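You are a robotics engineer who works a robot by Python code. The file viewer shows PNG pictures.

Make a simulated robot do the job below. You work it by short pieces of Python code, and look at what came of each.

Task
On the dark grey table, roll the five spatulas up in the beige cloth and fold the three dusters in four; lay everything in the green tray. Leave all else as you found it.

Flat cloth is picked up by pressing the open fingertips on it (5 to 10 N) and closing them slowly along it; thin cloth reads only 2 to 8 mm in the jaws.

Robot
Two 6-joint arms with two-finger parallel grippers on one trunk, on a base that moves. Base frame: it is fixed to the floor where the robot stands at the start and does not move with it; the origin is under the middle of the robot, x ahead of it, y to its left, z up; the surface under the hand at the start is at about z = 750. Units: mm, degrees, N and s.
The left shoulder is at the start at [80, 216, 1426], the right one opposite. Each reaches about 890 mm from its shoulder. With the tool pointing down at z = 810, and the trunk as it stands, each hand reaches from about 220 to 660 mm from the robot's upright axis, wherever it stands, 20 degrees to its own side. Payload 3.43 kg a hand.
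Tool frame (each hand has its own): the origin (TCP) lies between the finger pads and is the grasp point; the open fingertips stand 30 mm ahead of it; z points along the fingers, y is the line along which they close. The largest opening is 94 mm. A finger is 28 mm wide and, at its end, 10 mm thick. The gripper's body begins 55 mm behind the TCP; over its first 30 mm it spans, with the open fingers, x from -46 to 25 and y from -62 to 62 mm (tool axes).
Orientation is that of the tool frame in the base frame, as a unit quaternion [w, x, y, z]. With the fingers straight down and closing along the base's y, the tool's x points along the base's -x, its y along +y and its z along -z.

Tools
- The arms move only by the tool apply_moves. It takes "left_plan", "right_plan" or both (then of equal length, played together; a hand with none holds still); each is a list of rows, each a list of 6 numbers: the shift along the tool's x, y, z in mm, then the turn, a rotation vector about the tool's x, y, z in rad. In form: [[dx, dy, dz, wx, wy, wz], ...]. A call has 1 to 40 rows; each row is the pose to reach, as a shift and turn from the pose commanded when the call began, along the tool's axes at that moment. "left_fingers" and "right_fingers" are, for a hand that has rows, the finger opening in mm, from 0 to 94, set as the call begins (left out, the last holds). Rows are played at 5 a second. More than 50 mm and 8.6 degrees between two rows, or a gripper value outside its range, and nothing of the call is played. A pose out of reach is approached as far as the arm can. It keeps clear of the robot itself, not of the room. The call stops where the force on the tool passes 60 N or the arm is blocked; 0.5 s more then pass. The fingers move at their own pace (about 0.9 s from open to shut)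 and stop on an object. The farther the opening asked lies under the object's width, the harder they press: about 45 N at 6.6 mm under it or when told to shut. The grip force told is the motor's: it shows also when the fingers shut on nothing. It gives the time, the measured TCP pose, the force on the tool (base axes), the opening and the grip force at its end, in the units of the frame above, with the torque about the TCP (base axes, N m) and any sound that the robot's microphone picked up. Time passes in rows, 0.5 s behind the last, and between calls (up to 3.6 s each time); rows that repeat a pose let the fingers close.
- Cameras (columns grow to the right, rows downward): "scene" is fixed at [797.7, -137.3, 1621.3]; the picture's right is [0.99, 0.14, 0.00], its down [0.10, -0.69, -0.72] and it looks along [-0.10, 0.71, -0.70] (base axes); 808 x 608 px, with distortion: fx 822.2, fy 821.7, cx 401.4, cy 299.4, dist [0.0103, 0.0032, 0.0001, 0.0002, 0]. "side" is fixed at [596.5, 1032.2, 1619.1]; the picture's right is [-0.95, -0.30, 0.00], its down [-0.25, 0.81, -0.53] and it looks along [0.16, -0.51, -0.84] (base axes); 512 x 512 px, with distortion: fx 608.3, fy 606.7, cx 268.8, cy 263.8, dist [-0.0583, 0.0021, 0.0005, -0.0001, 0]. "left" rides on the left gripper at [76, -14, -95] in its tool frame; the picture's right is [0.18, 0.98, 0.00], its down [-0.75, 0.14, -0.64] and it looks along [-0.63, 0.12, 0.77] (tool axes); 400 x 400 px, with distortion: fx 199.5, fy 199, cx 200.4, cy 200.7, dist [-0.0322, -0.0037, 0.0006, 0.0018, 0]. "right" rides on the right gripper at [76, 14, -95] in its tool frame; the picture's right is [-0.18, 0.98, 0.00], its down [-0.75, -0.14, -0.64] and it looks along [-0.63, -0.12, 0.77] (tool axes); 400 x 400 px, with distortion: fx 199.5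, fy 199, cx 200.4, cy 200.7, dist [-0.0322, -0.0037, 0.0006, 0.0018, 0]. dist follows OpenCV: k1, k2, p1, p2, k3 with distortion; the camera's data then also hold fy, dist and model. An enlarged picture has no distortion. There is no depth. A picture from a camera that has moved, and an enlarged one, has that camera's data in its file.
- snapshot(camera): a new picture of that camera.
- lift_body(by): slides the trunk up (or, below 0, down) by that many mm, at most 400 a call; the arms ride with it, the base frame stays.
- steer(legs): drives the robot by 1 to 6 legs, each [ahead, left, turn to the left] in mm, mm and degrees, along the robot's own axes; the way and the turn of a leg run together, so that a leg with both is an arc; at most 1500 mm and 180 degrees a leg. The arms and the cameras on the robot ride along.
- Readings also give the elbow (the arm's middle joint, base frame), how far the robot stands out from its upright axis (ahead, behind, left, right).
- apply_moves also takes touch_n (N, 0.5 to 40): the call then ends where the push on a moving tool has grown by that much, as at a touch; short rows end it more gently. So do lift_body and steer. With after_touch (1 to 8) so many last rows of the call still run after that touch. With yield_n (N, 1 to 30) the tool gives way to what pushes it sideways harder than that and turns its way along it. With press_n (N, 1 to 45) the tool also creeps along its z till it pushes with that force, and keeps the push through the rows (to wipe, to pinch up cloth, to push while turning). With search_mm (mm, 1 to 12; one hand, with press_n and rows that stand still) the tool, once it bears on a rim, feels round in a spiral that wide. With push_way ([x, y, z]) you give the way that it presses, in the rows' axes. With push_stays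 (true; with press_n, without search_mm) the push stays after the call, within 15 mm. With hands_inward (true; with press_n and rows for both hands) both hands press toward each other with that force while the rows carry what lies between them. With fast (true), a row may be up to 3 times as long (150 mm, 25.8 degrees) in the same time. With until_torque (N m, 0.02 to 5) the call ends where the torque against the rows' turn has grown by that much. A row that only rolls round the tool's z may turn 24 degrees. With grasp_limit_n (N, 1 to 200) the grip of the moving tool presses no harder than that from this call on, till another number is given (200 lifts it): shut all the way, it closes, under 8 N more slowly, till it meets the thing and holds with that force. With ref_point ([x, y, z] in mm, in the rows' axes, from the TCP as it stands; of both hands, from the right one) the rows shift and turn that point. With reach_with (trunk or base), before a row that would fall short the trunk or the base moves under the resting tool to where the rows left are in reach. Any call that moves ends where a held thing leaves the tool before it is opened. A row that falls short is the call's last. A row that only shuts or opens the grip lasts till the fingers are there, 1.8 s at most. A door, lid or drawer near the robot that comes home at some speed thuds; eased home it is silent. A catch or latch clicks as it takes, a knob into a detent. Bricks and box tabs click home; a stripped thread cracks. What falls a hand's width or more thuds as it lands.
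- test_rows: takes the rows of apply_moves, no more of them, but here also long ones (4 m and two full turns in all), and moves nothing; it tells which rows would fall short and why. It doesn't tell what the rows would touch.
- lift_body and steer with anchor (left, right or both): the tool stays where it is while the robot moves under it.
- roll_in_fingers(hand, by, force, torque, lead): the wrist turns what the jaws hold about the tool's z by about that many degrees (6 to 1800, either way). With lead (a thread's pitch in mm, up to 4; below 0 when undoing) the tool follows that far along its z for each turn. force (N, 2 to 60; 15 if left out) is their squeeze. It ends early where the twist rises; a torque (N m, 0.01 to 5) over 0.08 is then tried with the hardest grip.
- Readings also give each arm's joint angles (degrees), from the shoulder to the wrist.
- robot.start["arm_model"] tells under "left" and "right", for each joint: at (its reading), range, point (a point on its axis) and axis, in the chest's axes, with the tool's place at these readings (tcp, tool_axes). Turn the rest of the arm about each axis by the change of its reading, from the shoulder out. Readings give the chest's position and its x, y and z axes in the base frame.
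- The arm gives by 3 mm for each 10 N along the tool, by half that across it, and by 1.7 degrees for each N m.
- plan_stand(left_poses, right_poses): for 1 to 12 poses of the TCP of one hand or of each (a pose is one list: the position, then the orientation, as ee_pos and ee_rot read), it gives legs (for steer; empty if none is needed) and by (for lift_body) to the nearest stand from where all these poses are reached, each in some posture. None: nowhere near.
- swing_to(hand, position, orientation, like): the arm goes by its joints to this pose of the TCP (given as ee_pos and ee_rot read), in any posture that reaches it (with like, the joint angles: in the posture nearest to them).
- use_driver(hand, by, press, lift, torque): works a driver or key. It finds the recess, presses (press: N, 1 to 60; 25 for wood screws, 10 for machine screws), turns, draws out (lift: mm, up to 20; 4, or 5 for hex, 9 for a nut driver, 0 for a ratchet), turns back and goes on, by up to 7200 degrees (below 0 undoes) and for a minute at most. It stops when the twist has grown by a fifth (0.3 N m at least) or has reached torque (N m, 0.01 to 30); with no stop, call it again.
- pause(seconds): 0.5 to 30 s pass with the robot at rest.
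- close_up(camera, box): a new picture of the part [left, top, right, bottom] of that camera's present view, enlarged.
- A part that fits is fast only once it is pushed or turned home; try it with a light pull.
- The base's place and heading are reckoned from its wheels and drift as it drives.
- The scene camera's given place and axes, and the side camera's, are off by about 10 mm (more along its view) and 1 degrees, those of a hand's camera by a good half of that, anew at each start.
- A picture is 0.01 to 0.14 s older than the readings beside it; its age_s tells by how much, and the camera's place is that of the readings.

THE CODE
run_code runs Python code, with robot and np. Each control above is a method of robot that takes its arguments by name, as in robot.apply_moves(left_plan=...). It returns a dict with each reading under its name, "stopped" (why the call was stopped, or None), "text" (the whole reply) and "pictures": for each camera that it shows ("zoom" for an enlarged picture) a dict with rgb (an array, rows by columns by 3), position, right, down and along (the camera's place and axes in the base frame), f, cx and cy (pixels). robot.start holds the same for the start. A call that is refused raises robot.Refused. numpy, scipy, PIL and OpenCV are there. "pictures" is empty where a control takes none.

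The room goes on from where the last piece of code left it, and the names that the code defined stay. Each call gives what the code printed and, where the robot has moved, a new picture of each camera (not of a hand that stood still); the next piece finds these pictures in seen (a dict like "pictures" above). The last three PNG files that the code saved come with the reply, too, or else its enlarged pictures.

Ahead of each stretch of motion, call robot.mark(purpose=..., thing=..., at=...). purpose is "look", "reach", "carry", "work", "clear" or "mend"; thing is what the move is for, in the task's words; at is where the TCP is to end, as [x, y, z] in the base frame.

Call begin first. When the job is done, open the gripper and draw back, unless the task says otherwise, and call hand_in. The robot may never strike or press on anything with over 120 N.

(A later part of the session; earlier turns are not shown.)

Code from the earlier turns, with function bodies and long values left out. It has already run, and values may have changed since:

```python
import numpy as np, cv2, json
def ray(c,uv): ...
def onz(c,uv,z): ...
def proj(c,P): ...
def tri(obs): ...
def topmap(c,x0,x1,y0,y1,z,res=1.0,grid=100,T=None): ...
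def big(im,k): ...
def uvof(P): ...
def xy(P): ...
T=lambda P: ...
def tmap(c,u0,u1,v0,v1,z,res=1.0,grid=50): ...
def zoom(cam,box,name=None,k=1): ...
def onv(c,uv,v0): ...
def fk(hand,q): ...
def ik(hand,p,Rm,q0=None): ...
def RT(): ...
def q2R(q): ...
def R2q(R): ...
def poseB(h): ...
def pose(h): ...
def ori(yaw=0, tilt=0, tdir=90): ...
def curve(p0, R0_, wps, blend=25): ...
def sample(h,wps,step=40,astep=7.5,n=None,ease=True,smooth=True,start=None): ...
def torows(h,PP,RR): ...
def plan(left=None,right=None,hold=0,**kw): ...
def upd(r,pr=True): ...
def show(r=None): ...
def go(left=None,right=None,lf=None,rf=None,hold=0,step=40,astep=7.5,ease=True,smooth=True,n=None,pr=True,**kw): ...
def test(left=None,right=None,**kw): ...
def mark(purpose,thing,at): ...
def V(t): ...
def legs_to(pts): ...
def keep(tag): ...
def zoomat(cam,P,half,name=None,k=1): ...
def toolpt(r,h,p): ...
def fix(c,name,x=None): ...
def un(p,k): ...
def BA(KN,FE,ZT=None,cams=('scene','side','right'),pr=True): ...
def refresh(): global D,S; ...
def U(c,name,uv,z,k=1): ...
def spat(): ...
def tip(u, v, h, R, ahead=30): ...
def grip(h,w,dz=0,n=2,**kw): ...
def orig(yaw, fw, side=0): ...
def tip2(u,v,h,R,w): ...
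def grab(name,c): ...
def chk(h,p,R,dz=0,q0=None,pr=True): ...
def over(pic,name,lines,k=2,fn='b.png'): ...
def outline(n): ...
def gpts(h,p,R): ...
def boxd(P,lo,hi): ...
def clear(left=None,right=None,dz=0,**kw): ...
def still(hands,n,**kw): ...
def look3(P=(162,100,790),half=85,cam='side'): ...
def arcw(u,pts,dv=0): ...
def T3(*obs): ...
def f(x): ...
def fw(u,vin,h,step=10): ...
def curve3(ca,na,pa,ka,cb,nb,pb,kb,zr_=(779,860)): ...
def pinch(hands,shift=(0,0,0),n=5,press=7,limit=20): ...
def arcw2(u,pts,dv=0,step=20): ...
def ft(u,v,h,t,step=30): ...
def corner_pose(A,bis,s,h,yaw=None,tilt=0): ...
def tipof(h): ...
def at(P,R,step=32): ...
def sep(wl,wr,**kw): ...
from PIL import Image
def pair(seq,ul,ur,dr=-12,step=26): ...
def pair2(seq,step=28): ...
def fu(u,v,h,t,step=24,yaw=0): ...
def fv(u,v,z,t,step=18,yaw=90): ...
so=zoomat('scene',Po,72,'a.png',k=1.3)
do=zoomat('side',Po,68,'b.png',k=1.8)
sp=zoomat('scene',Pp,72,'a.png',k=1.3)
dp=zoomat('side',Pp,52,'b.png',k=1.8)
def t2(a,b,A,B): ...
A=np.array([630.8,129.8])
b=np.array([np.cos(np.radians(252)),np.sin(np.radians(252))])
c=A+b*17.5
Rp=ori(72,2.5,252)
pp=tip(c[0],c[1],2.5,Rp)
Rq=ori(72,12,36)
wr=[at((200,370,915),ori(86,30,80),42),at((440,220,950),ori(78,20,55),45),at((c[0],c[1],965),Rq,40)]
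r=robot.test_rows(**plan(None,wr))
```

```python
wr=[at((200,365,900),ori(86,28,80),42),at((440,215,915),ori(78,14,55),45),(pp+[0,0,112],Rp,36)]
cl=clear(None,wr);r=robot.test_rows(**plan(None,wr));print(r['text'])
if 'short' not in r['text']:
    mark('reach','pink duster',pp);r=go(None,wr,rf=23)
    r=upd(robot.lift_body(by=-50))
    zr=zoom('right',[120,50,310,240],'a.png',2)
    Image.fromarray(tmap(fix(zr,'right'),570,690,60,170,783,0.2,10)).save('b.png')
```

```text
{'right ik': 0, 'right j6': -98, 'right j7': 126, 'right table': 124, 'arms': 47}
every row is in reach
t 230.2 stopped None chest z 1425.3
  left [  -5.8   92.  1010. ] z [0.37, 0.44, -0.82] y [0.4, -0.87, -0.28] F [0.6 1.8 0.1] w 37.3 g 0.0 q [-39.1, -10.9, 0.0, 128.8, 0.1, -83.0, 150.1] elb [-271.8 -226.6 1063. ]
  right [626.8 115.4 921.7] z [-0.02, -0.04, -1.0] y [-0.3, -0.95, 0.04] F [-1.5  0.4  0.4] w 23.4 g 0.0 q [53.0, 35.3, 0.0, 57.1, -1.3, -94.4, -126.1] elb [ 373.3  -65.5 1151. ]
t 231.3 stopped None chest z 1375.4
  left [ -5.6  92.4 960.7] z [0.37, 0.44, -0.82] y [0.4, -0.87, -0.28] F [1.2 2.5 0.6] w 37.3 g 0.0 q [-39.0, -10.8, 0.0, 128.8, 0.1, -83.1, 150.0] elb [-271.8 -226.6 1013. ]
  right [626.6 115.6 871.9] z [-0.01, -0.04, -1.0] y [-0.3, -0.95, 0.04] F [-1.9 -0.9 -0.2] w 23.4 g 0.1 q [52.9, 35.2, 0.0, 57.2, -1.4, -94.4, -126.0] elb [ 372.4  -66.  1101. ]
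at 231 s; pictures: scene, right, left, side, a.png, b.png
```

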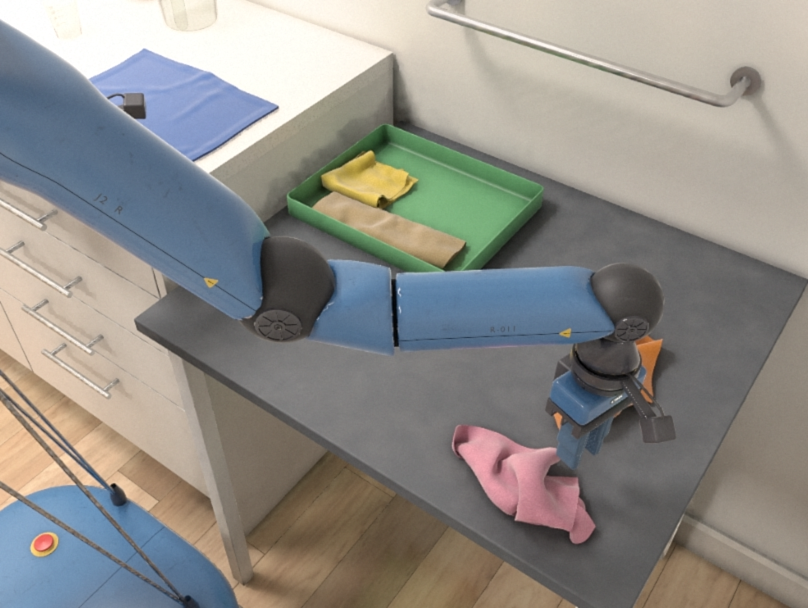

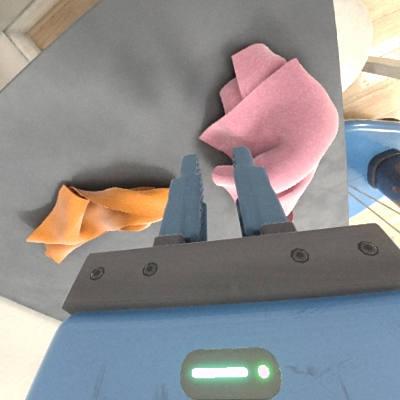

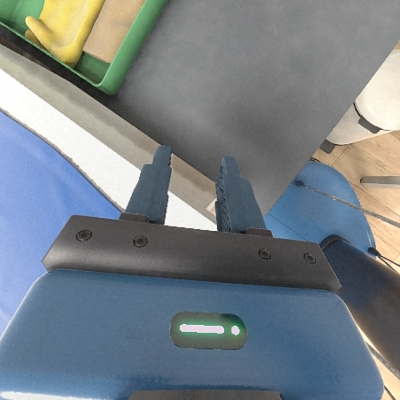

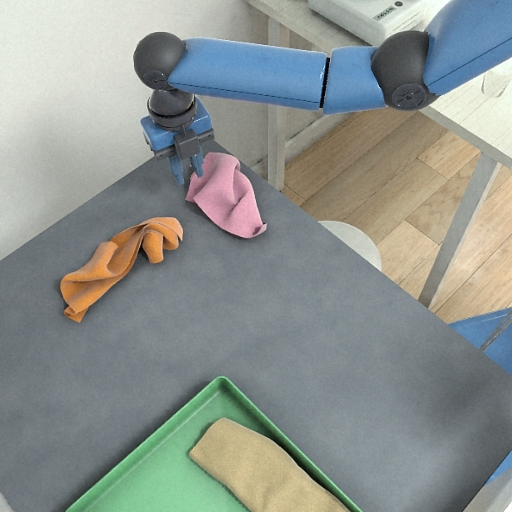

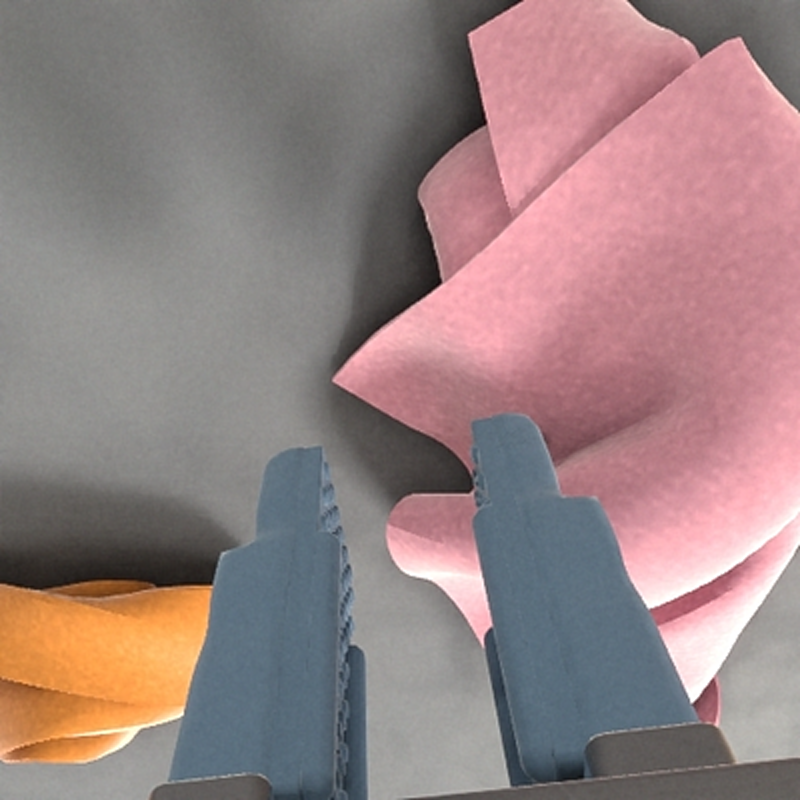

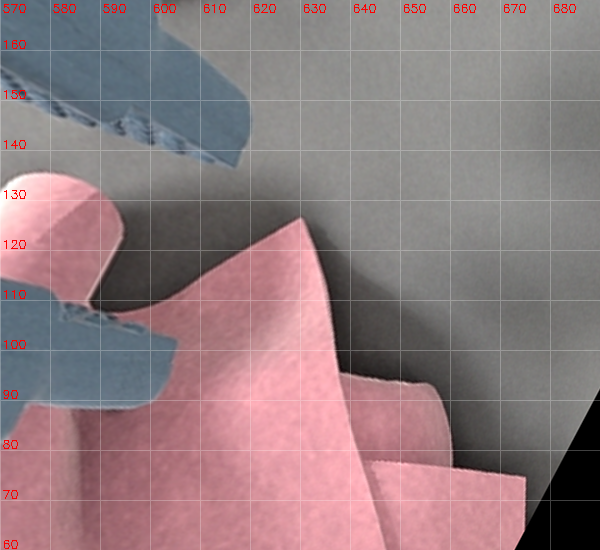

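```python
A=np.array([630.3,127.7]);c=A+b*16.5
Rp=ori(72,2.5,252);pp=tip(c[0],c[1],4,Rp)
wr=[(pp+[0,0,28],Rp,22),(pp,Rp,11)]
mark('reach','pink duster',pp);r=go(None,wr)
r=still(('right',),3,press_n=8)
zr=zoom('right',[140,80,290,230],'a.png',2);s1=zoomat('scene',(630,110,790),36,'b.png')
```

```text
t 232.6 stopped None chest z 1375.5
  left [ -5.9  92.3 960.1] z [0.37, 0.44, -0.82] y [0.4, -0.87, -0.28] F [1.2 2.5 0.6] w 37.3 g 0.0 q [-39.0, -10.9, 0.0, 128.8, 0.1, -83.0, 150.0] elb [-271.8 -226.6 1013. ]
  right [625.4 113.5 814.6] z [-0.01, -0.04, -1.0] y [-0.31, -0.95, 0.04] F [-3.2  1.1  1. ] w 23.4 g 0.1 q [53.0, 37.3, 0.0, 42.9, -1.4, -82.3, -125.4] elb [ 380.7  -60.2 1110. ]
t 233.4 stopped None chest z 1375.6
  left [ -6.3  92.1 960.2] z [0.37, 0.44, -0.82] y [0.4, -0.87, -0.28] F [1.2 2.5 0.6] w 37.3 g 0.1 q [-39.0, -10.9, 0.0, 128.7, 0.1, -83.0, 150.0] elb [-271.8 -226.6 1013. ]
  right [625.4 113.5 812.8] z [-0.01, -0.04, -1.0] y [-0.31, -0.95, 0.04] F [-3.   0.7  6.4] w 23.4 g 0.1 q [53.0, 37.7, 0.0, 41.8, -1.5, -81.5, -125.3] elb [ 382.4  -59.3 1112. ]
at 233 s; pictures: scene, right, side, a.png, b.png
```

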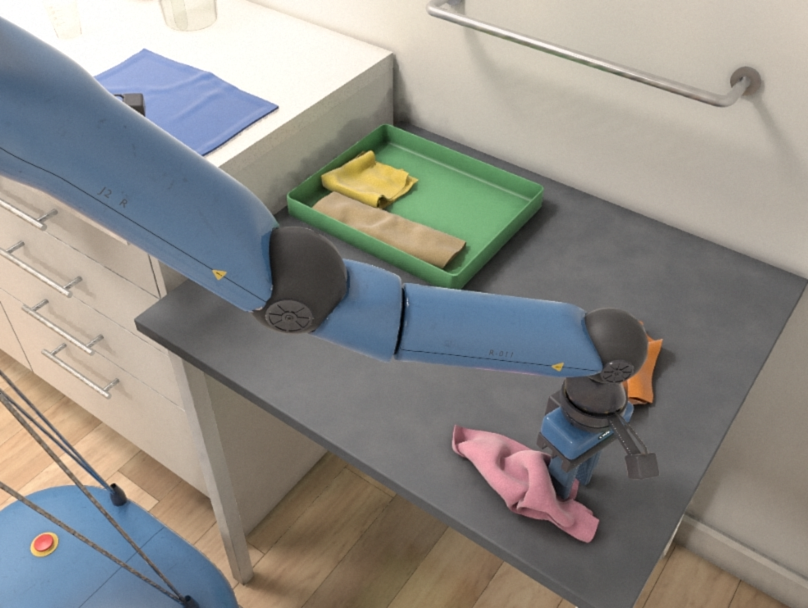

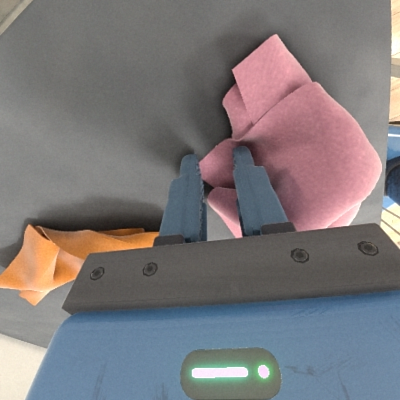

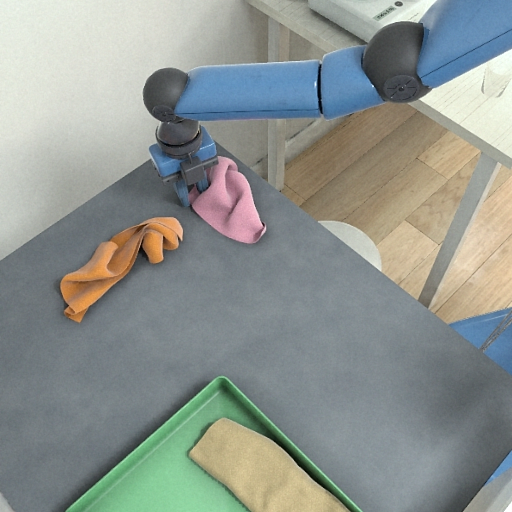

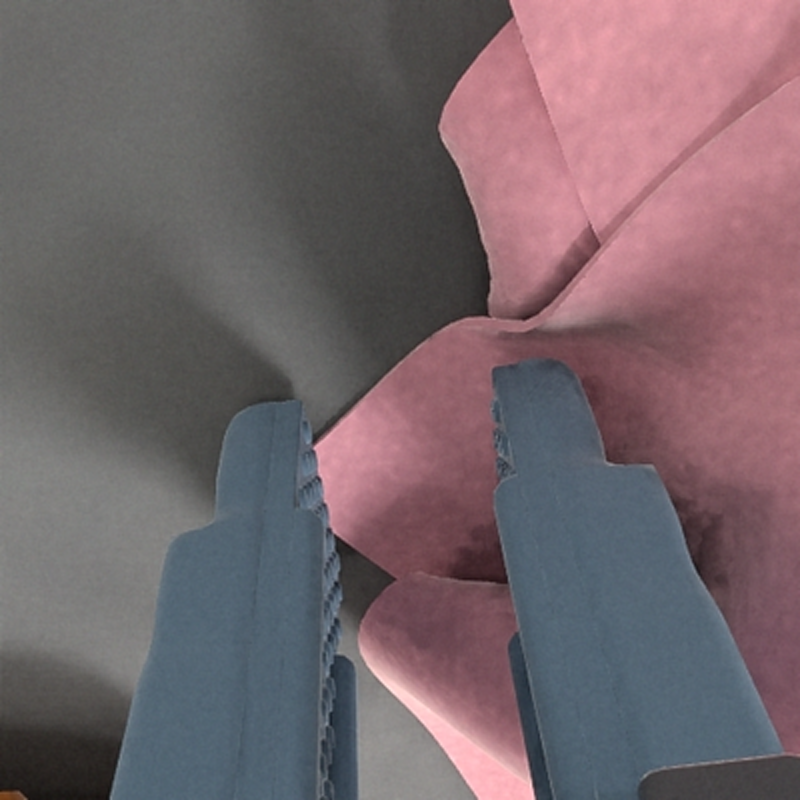

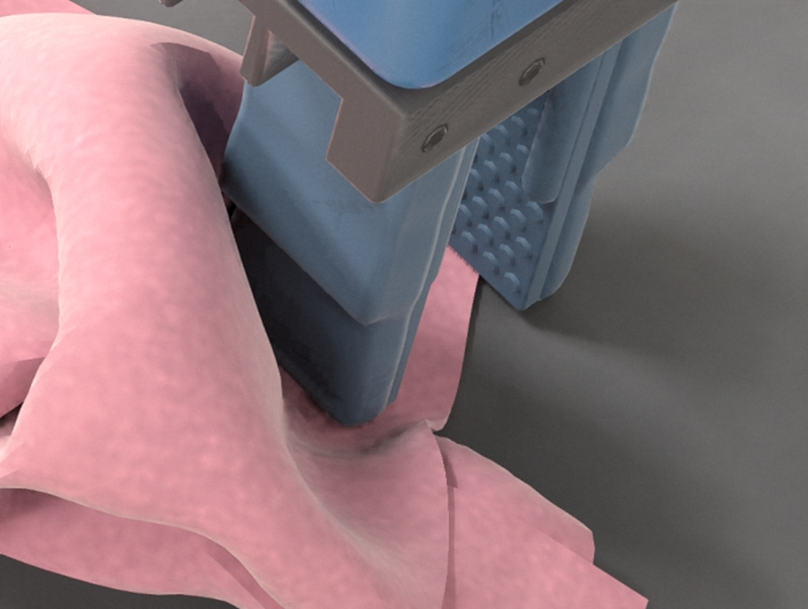

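```python
def pinch2(h,wps,press=8,limit=20):
    # wps: list of (shift xyz, R) for fingertip point, one per row
    P0=tipof(h);PP=[];RR=[]
    for sh,R in wps: PP.append(P0+np.array(sh,float)-R[:,2]*30);RR.append(R)
    rows=torows(h,np.array(PP),np.array(RR))
    return upd(robot.apply_moves(**{h+'_plan':rows,h+'_fingers':0},press_n=press,grasp_limit_n=limit))
b3=np.r_[b,0]
w=[(b3*s,ori(72,t,252)) for s,t in [(0.7,5.5),(1.5,6),(2.3,6.5),(3,7),(3.7,7),(4,7),(4,7)]]
mark('work','pink duster',pose('right')[0]+b3*3);r=pinch2('right',w)
zr=zoom('right',[140,80,290,230],'a.png',2);s1=zoomat('scene',(630,110,790),36,'b.png');d1=zoomat('side',(630,110,790),30,'c.png',k=1.5)
```

```text
t 235.0 stopped None chest z 1375.5
  left [ -6.3  92.1 960.1] z [0.37, 0.44, -0.82] y [0.4, -0.87, -0.28] F [1.2 2.6 0.5] w 37.3 g 0.1 q [-39.0, -10.9, 0.0, 128.7, 0.1, -83.0, 150.0] elb [-271.8 -226.6 1013. ]
  right [626.  112.7 811.8] z [-0.04, -0.11, -0.99] y [-0.31, -0.94, 0.12] F [-1.6  2.8  6.4] w 0.0 g 0.5 q [52.3, 42.4, 0.0, 32.6, -3.6, -80.6, -124.1] elb [ 397.   -44.3 1133. ]
at 235 s; pictures: scene, right, side, a.png, b.png, c.png
```

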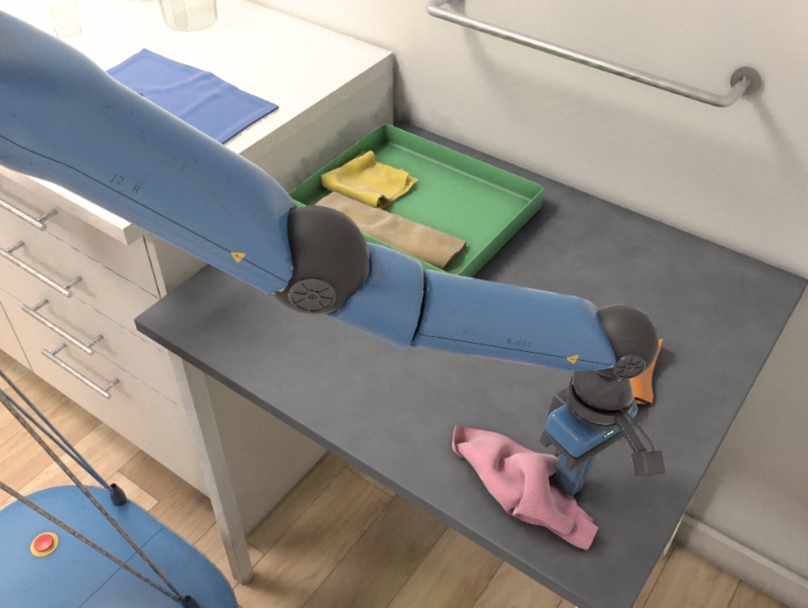

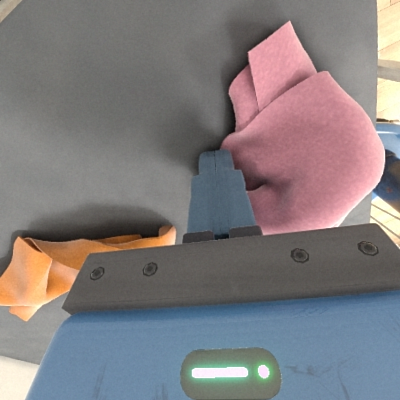

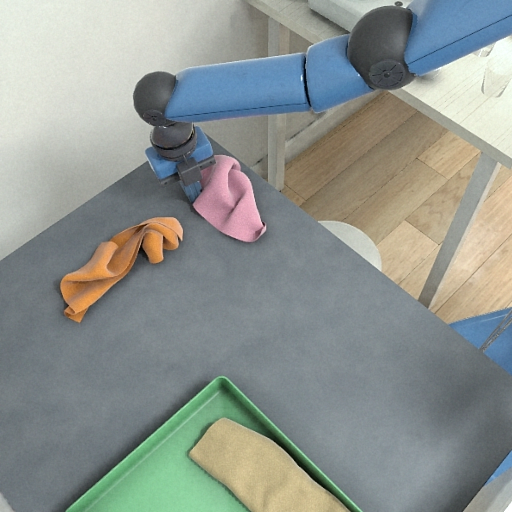

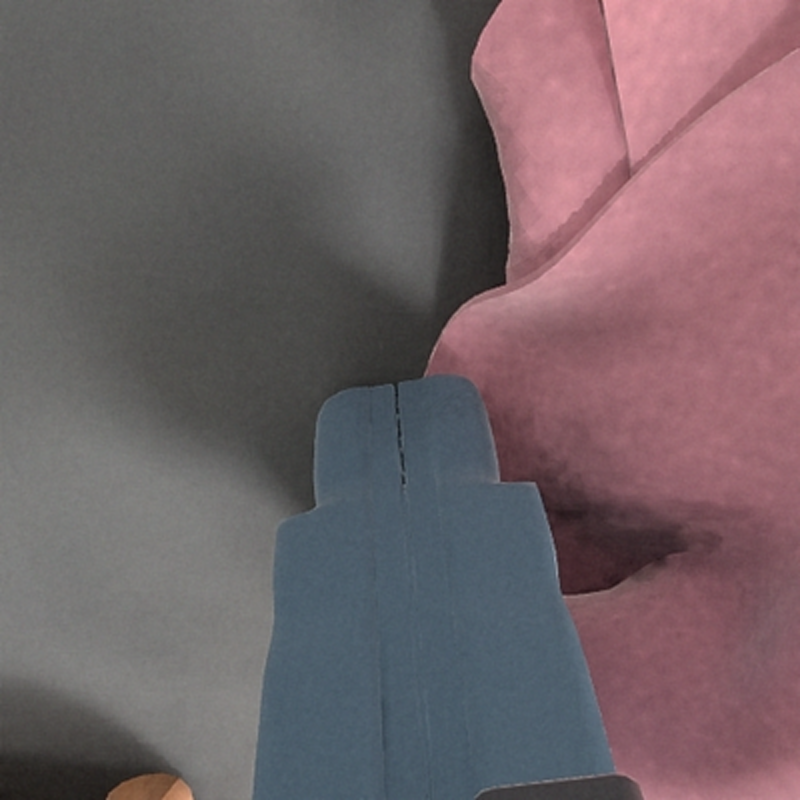

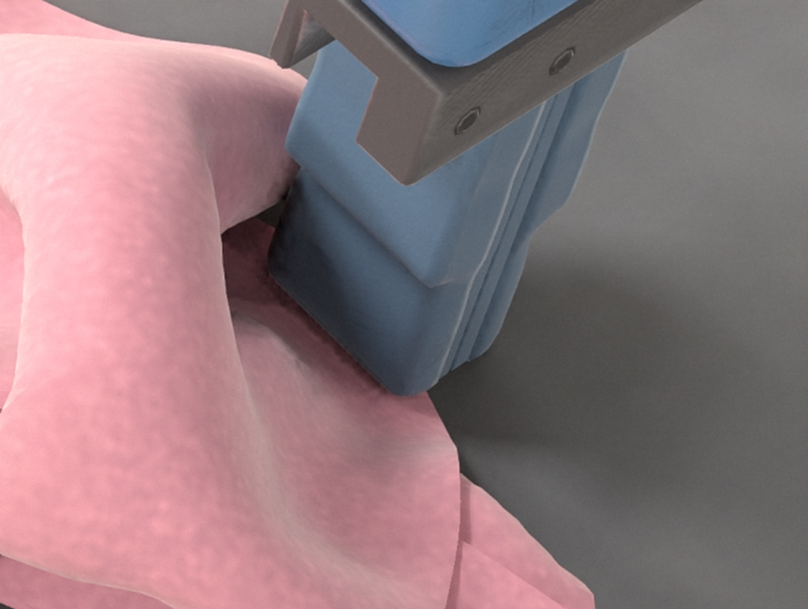

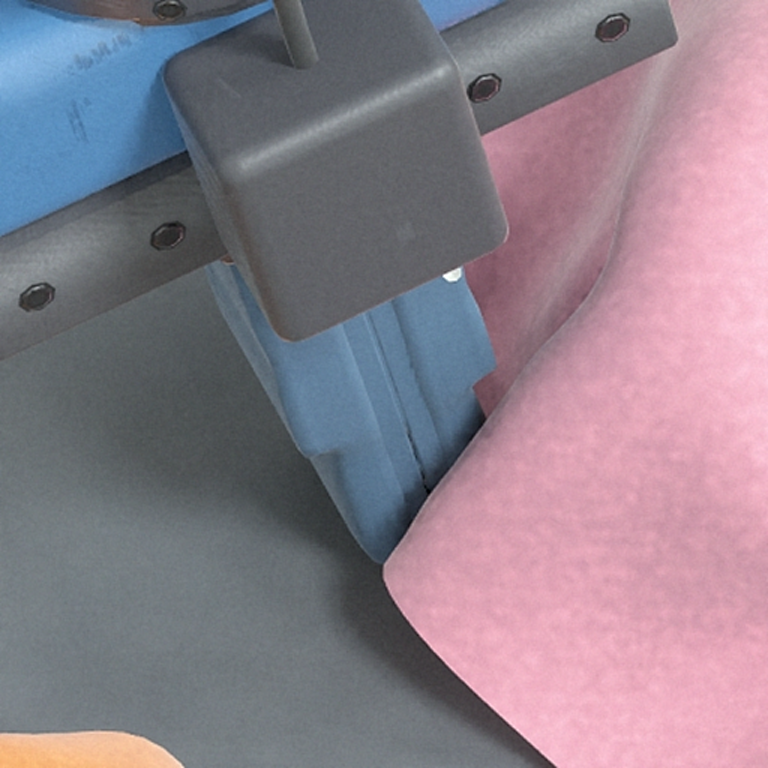

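```python
def slide(h,wps,w=None,press=6):
    P0=tipof(h);PP=[];RR=[]
    for sh,R in wps: PP.append(P0+np.array(sh,float)-R[:,2]*30);RR.append(R)
    a={h+'_plan':torows(h,np.array(PP),np.array(RR))}
    if w is not None: a[h+'_fingers']=w
    return upd(robot.apply_moves(**a,press_n=press))
w=[(-b3*s,ori(72,t,252)) for s,t in [(3,7),(9,7),(15,7),(21,6),(26,4),(28,1.5),(28,1),(28,1)]]
mark('mend','pink duster',pose('right')[0]-b3*28);r=slide('right',w,23,7)
print(r['text'])
zr=zoom('right',[140,80,290,230],'a.png',2);s1=zoomat('scene',(630,120,790),36,'b.png')
```

```text
t 236.3 stopped None chest z 1375.5
  left [ -6.7  91.4 960.3] z [0.37, 0.44, -0.82] y [0.4, -0.87, -0.28] F [0.8 2.7 0.6] w 37.3 g 0.1 q [-39.0, -10.9, 0.0, 128.7, 0.1, -83.0, 150.0] elb [-271.8 -226.6 1013. ]
  right [630.3 126.7 813.1] z [-0.04, -0.12, -0.99] y [-0.31, -0.94, 0.12] F [-0.3 -1.1  8.9] w 22.8 g 0.1 q [51.2, 52.1, 0.0, 13.1, -4.2, -71.0, -122.2] elb [ 423.1  -17.2 1182. ]
  ! right hand out of reach, approached as far as the arm can: row 4 (row 4: the arm is stretched; short by 5.0 mm and 1.0 degrees)
time_s: 236.3
left_ee_pos: [352.3, 698.9, 960.3]
left_ee_rot: [-0.128, 0.951, -0.074, 0.271]
left_wrist_force: [2.0, 2.0, 0.6]
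left_moment: [-0.25, 0.24, -0.18]
left_grip_width: 37.3
left_grasp_force: 0.1
left_joint angles: [-39.0, -10.9, 0.0, 128.7, 0.1, -83.0, 150.0]
left_elbow: [-34.0, 550.0, 1013.0]
right_ee_pos: [926.0, 420.0, 813.1]
right_ee_rot: [0.056, 0.914, -0.401, -0.023]
right_wrist_force: [-0.8, -0.8, 8.9]
right_moment: [-0.16, -0.29, 0.06]
right_grip_width: 22.8
right_grasp_force: 0.1
right_joint angles: [51.2, 52.1, 0.0, 13.1, -4.2, -71.0, -122.2]
right_elbow: [675.0, 395.0, 1182.0]
right hand out of reach, approached as far as the arm can: row 4 (row 4: the arm is stretched; short by 5.0 mm and 1.0 degrees)
right joints allow a turn about the tool's z of: [30.0, -20.0]
trunk travel left (down, up): [-707.0, 133.0]
robot x, y, heading: [146.4, 385.1, 60.1]
stands out: [500.0, 390.0, 380.0, 760.0]
chest position: [141.7, 384.2, 1375.5]
chest axes: [[0.4971, 0.8677, 0.001], [-0.8677, 0.4971, -0.001], [-0.0013, -0.0004, 1.0]]
at 236 s; pictures: scene, right, side, a.png, b.png
```

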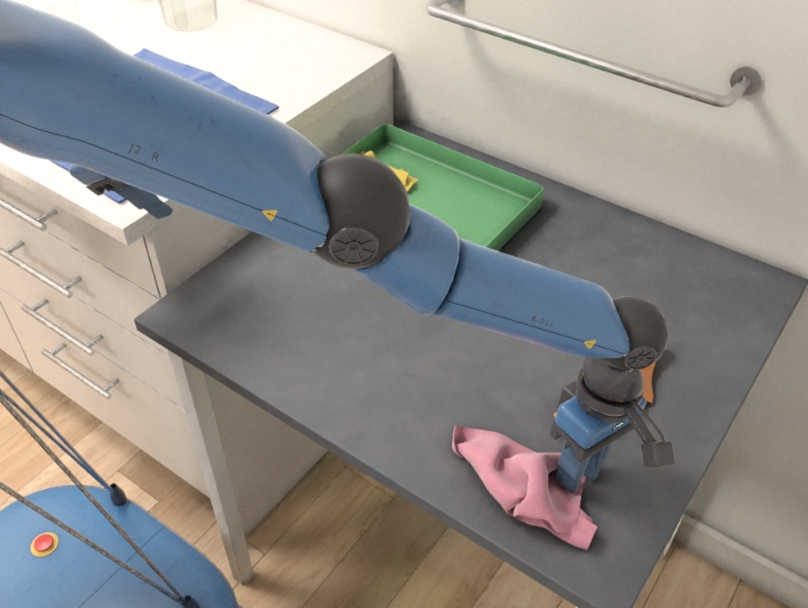

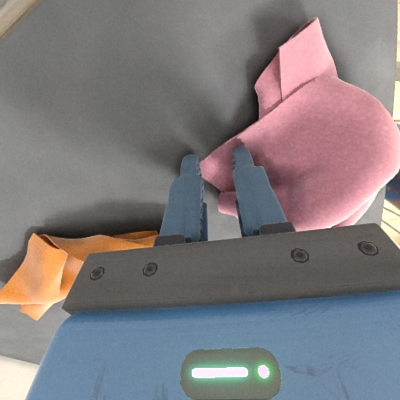

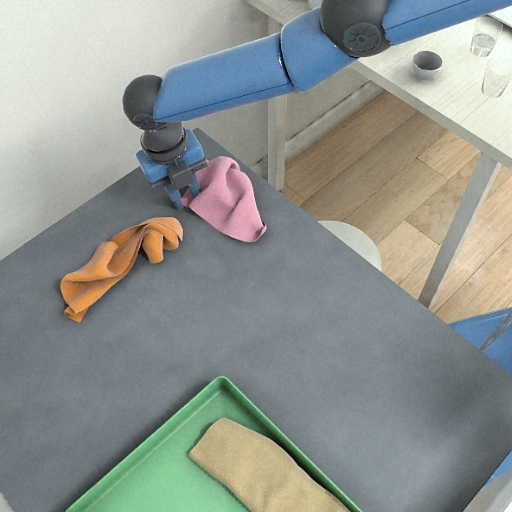

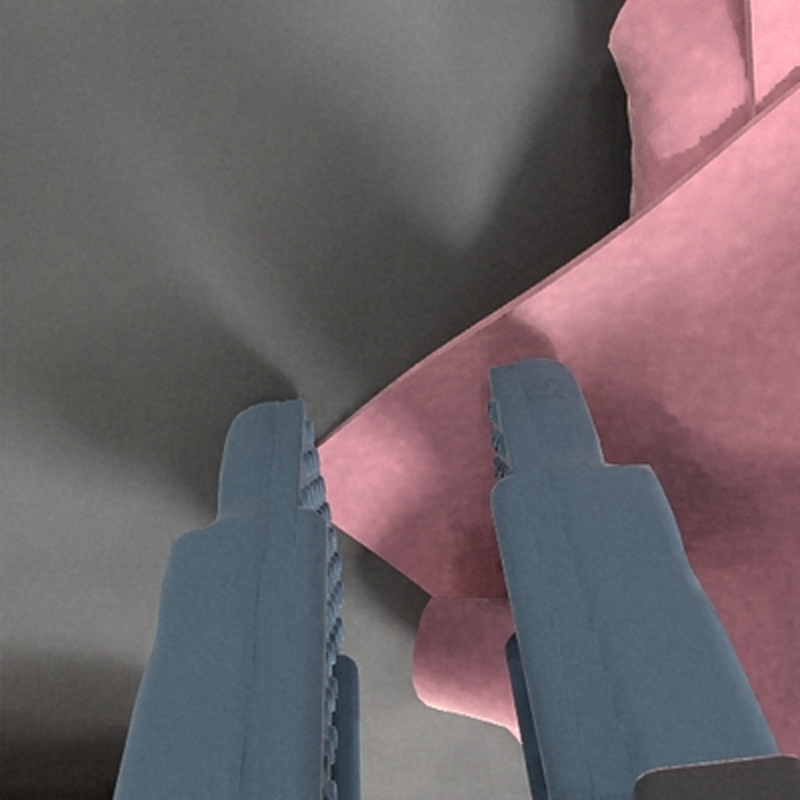

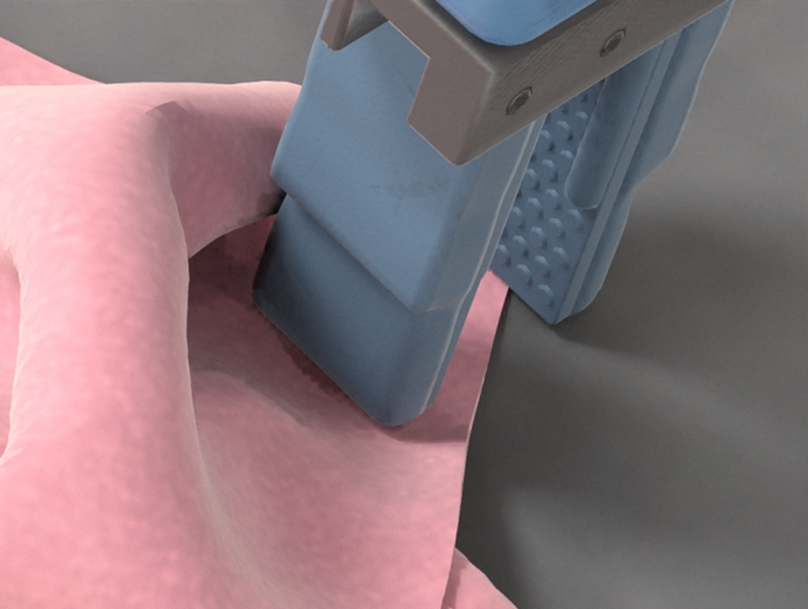

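```python
w=[(b3*0,ori(72,t,252)) for t in (4.5,2,0.3,0.3,0.3)]
mark('mend','pink duster',pose('right')[0]);r=slide('right',w,None,7)
print(r['right_moment'])
zr=zoom('right',[140,80,290,230],'a.png',2);s1=zoomat('scene',(630,120,790),36,'b.png')
```

```text
t 236.8 stopped None chest z 1375.5
  left [ -6.7  91.6 960.3] z [0.37, 0.44, -0.82] y [0.4, -0.87, -0.28] F [0.6 2.7 0.5] w 37.3 g 0.1 q [-39.0, -10.9, 0.0, 128.7, 0.1, -83.0, 150.0] elb [-271.8 -226.6 1013. ]
  right [631.  127.2 812.8] z [-0.03, -0.09, -1.0] y [-0.3, -0.95, 0.1] F [-1.   0.2  7.5] w 22.8 g 0.0 q [51.6, 47.4, 0.0, 22.9, -3.2, -75.0, -123.6] elb [ 411.1  -28.5 1158. ]
  ! right hand out of reach, approached as far as the arm can: row 1 (row 1: joint 3 at its end (1 is at the shoulder); short by 1.0 mm and 1.0 degrees)
[-0.15, -0.26, -0.07]
at 237 s; pictures: scene, side, a.png, b.png
```

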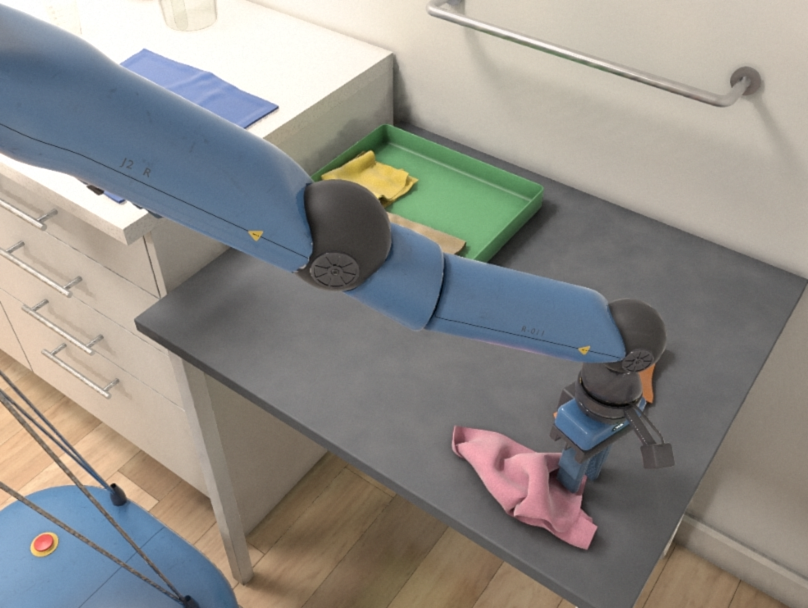

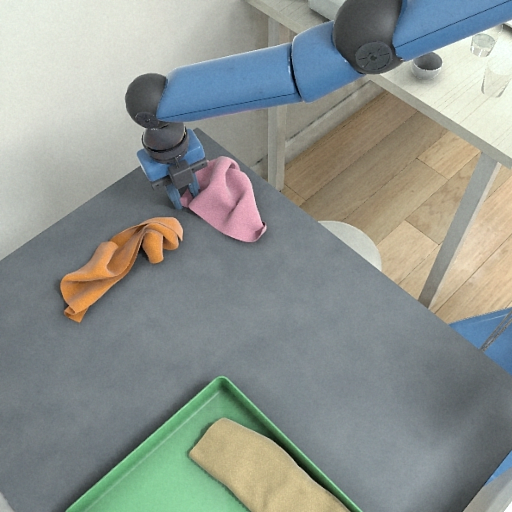

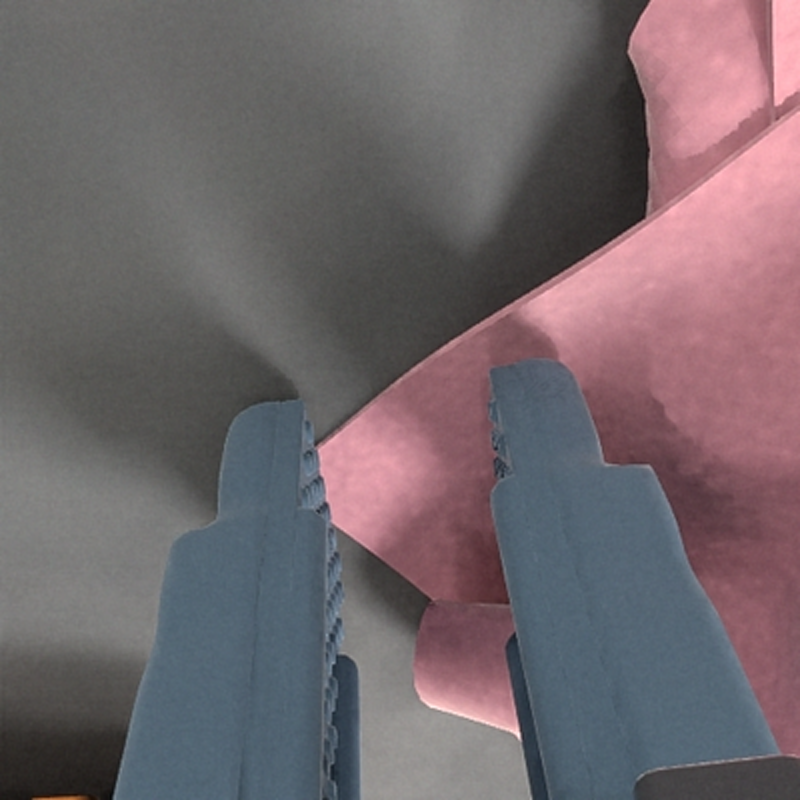

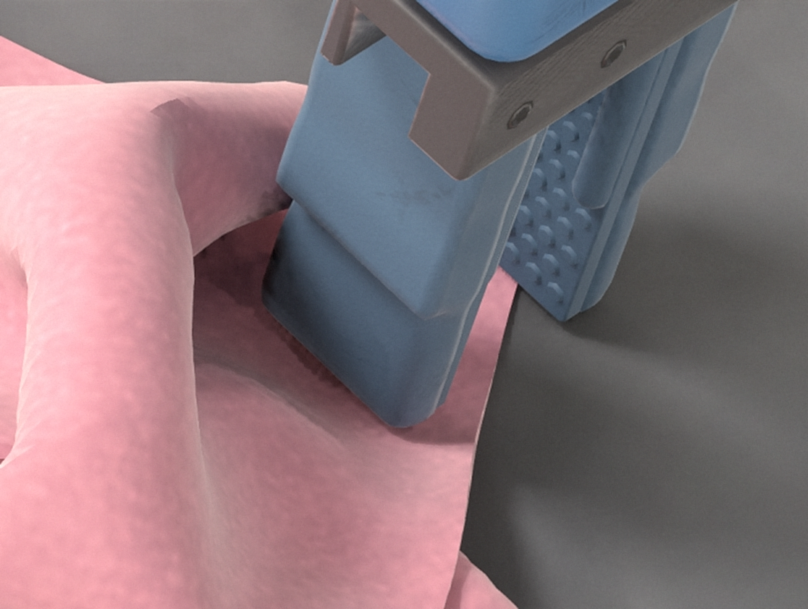

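```python
w=[(b3*0,ori(72,t,252)) for t in (3.5,1.5,0.3,0.3)]
r=slide('right',w,None,7)
print(r['right_moment'])
zr=zoom('right',[140,80,290,230],'a.png',2)
```

```text
t 237.8 stopped None chest z 1375.5
  left [ -6.4  92.  960.4] z [0.37, 0.44, -0.82] y [0.4, -0.87, -0.28] F [0.6 2.6 0.7] w 37.3 g 0.1 q [-39.0, -10.9, 0.0, 128.8, 0.1, -83.0, 150.0] elb [-271.8 -226.6 1013. ]
  right [629.4 124.2 811.6] z [0.0, -0.01, -1.0] y [-0.31, -0.95, 0.01] F [ 0.4 -0.   6.6] w 23.1 g 0.0 q [52.7, 38.8, 0.0, 39.6, -0.4, -78.6, -125.1] elb [ 385.8  -55.1 1117. ]
[-0.04, -0.14, -0.02]
at 238 s; pictures: scene, right, side, a.png
```

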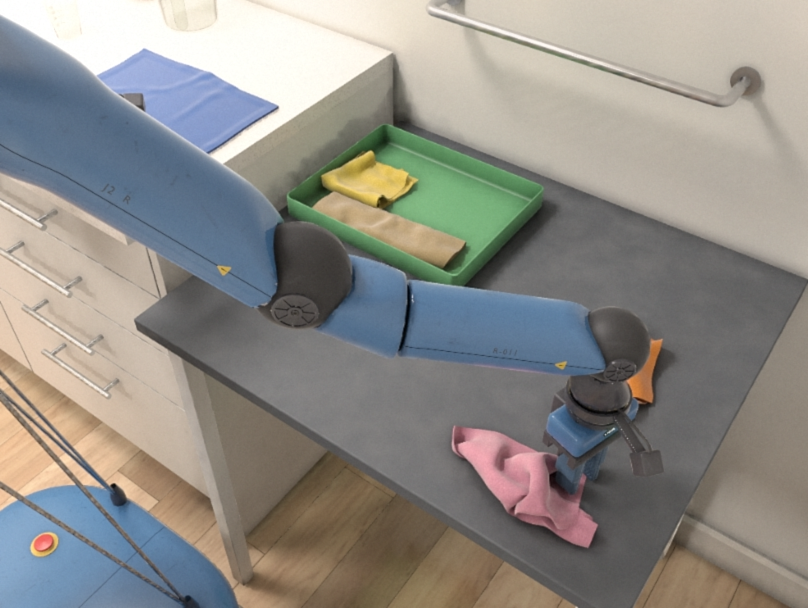

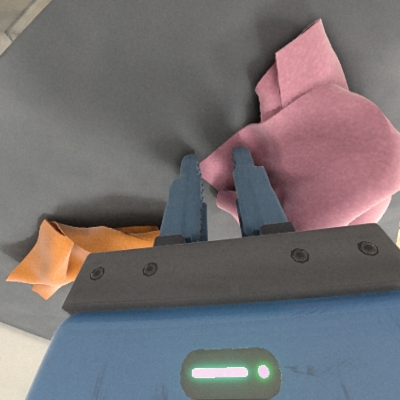

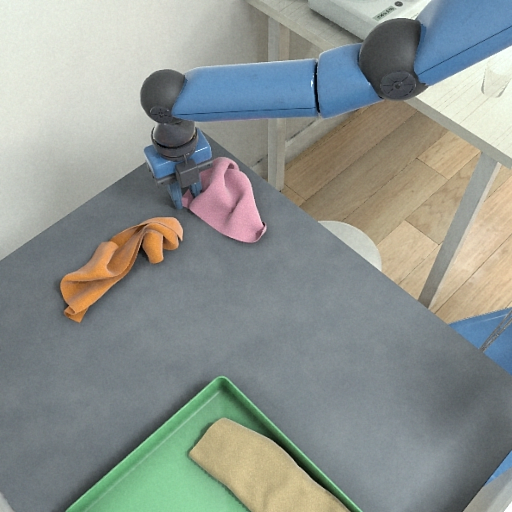

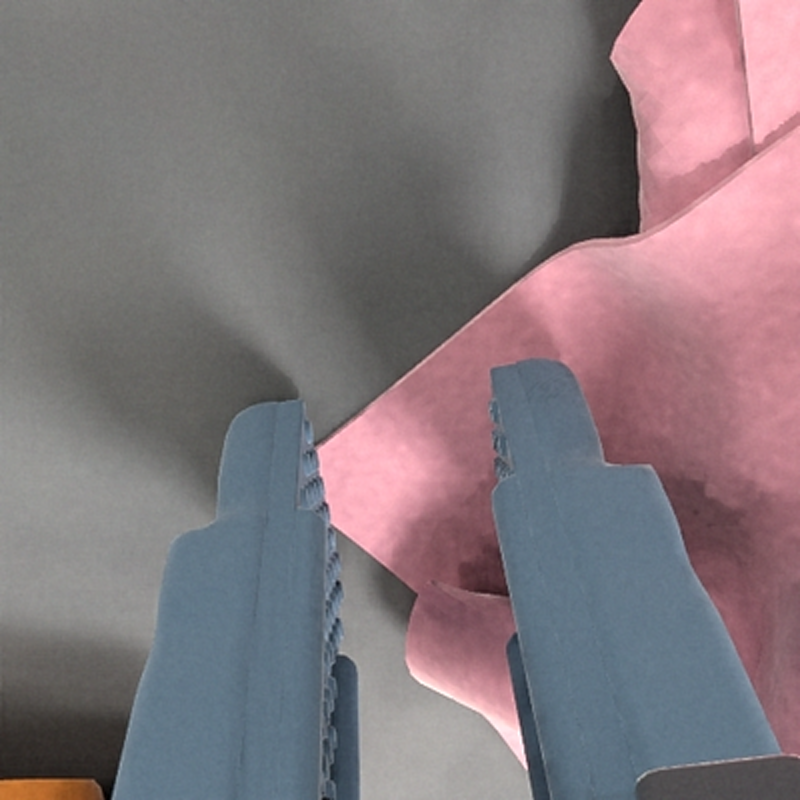

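```python
mark('work','pink duster',pose('right')[0]);r=pinch(['right'],n=7,press=8)
zr=zoom('right',[140,80,290,230],'a.png',2);s1=zoomat('scene',(630,120,790),36,'b.png')
```

```text
t 240.8 stopped None chest z 1375.5
  left [ -6.3  92.  960.2] z [0.37, 0.44, -0.82] y [0.4, -0.87, -0.28] F [0.7 2.4 0.6] w 37.3 g 0.0 q [-39.0, -10.9, 0.0, 128.7, 0.1, -83.0, 150.0] elb [-271.8 -226.6 1013. ]
  right [629.5 123.7 811.7] z [0.0, -0.01, -1.0] y [-0.31, -0.95, 0.0] F [0.1 0.2 7.8] w 0.0 g 14.4 q [52.8, 38.6, 0.0, 40.0, -0.4, -78.7, -125.1] elb [ 385.   -55.6 1116. ]
at 241 s; pictures: scene, right, side, a.png, b.png
```

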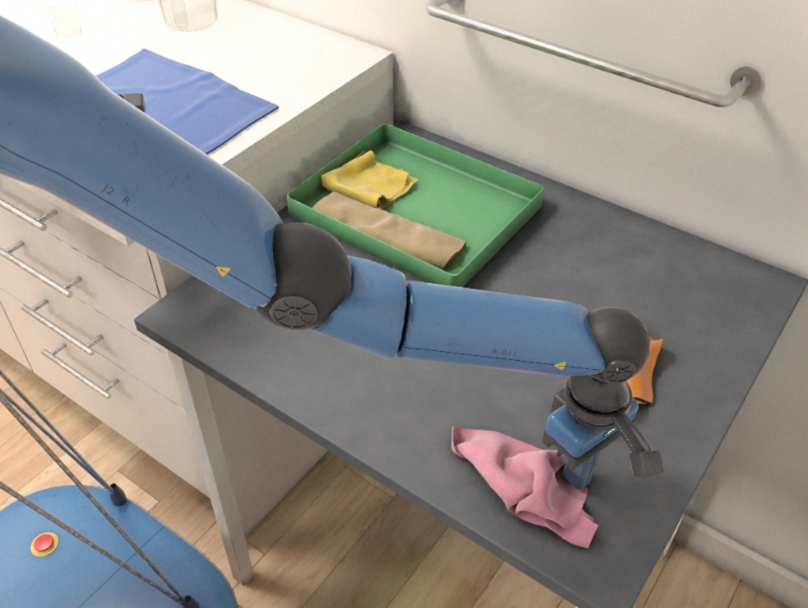

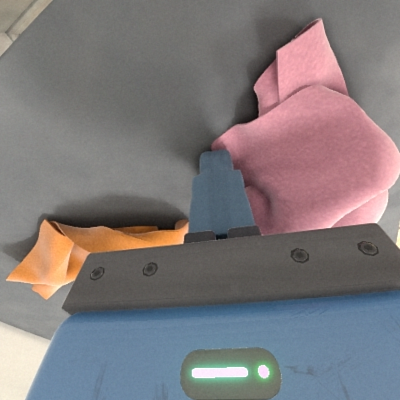

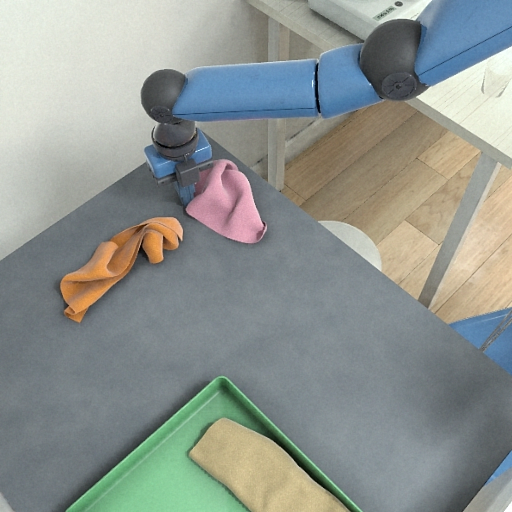

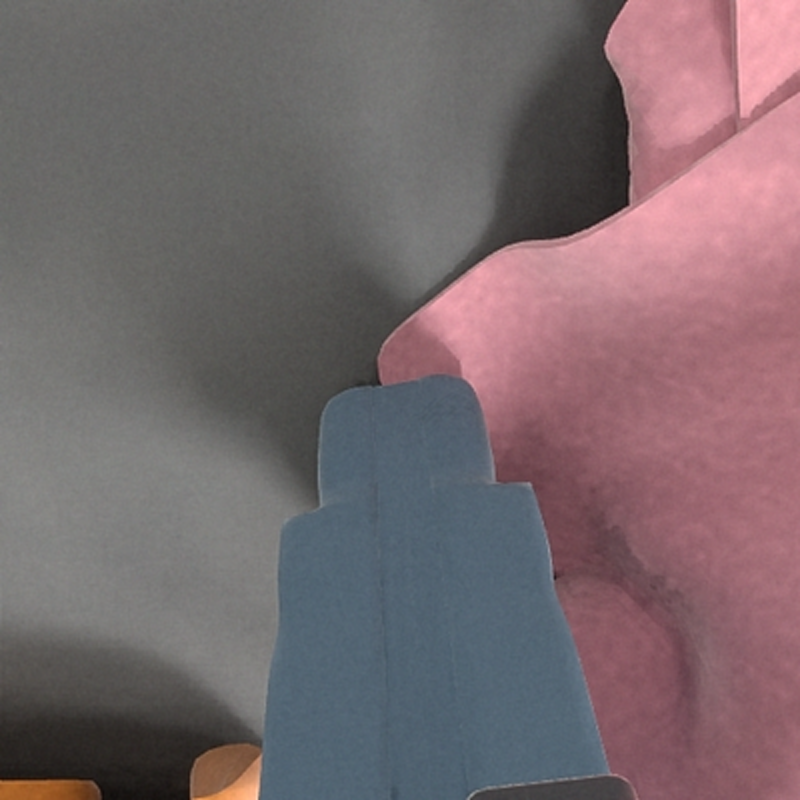

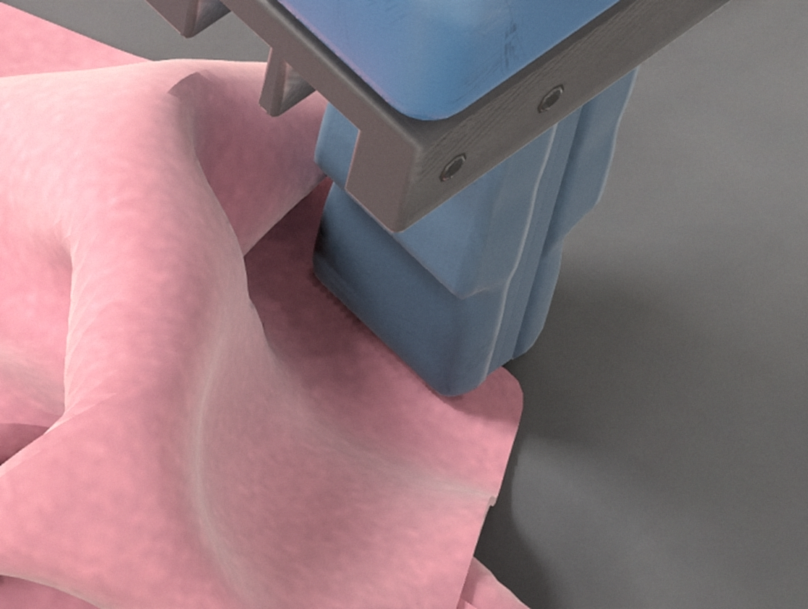

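```python
d=np.array([np.cos(np.radians(97)),np.sin(np.radians(97)),0])
w=[(d*s,ori(y,0)) for s,y in [(3,71),(9,68),(16,64),(23,60),(28,58),(29,57)]]
P0=tipof('right');print(P0)
chk('right',P0+d*29+[0,0,30],ori(57,0));chk('right',P0+d*29+[0,0,30],ori(102,0))
mark('mend','pink duster',pose('right')[0]+d*29);r=slide('right',w,23,6)
p,R=pose('right');wr=[(p+[0,0,12],R,10),(p+[0,0,24],ori(100,0))]
r=go(None,wr)
zr=zoom('right',[120,60,310,250],'a.png',2);s1=zoomat('scene',(625,135,790),40,'b.png')
Image.fromarray(tmap(fix(zr,'right'),570,690,80,190,782,0.2,10)).save('c.png')
```

```text
[629.6 123.5 781.7]
right err 0.0 q [  50.   44.    0.   29.   -0.  -73. -108.] elbow [ 397.  -32. 1143.] wrist [ 626.  152. 1017.]
right err 0.0 q [  50.   44.    0.   29.   -0.  -73. -153.] elbow [ 397.  -32. 1143.] wrist [ 626.  152. 1017.]
t 242.3 stopped None chest z 1375.5
  left [ -6.3  91.8 960.2] z [0.37, 0.44, -0.82] y [0.4, -0.87, -0.28] F [0.2 2.4 0.5] w 37.3 g 0.0 q [-39.0, -10.9, 0.0, 128.7, 0.1, -83.0, 150.0] elb [-271.8 -226.6 1013. ]
  right [625.7 152.4 811.6] z [-0.0, -0.01, -1.0] y [-0.54, -0.84, 0.01] F [-0.6 -3.   6.1] w 23.1 g 0.0 q [50.3, 44.6, 0.0, 28.5, -0.3, -73.4, -108.4] elb [ 398.6  -30.8 1144. ]
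t 244.3 stopped None chest z 1375.5
  left [ -5.6  92.2 960.1] z [0.37, 0.44, -0.82] y [0.4, -0.87, -0.28] F [0.6 2.3 0.6] w 37.3 g 0.1 q [-39.0, -10.9, 0.0, 128.8, 0.1, -83.0, 150.0] elb [-271.8 -226.6 1013. ]
  right [625.  152.1 832.6] z [-0.01, 0.0, -1.0] y [0.17, -0.99, -0.01] F [-2.4  1.  -0.4] w 23.1 g 0.1 q [50.5, 40.7, 0.0, 40.1, 0.4, -80.9, -150.8] elb [ 386.6  -42.1 1125. ]
at 244 s; pictures: scene, right, side, a.png, b.png, c.png
```

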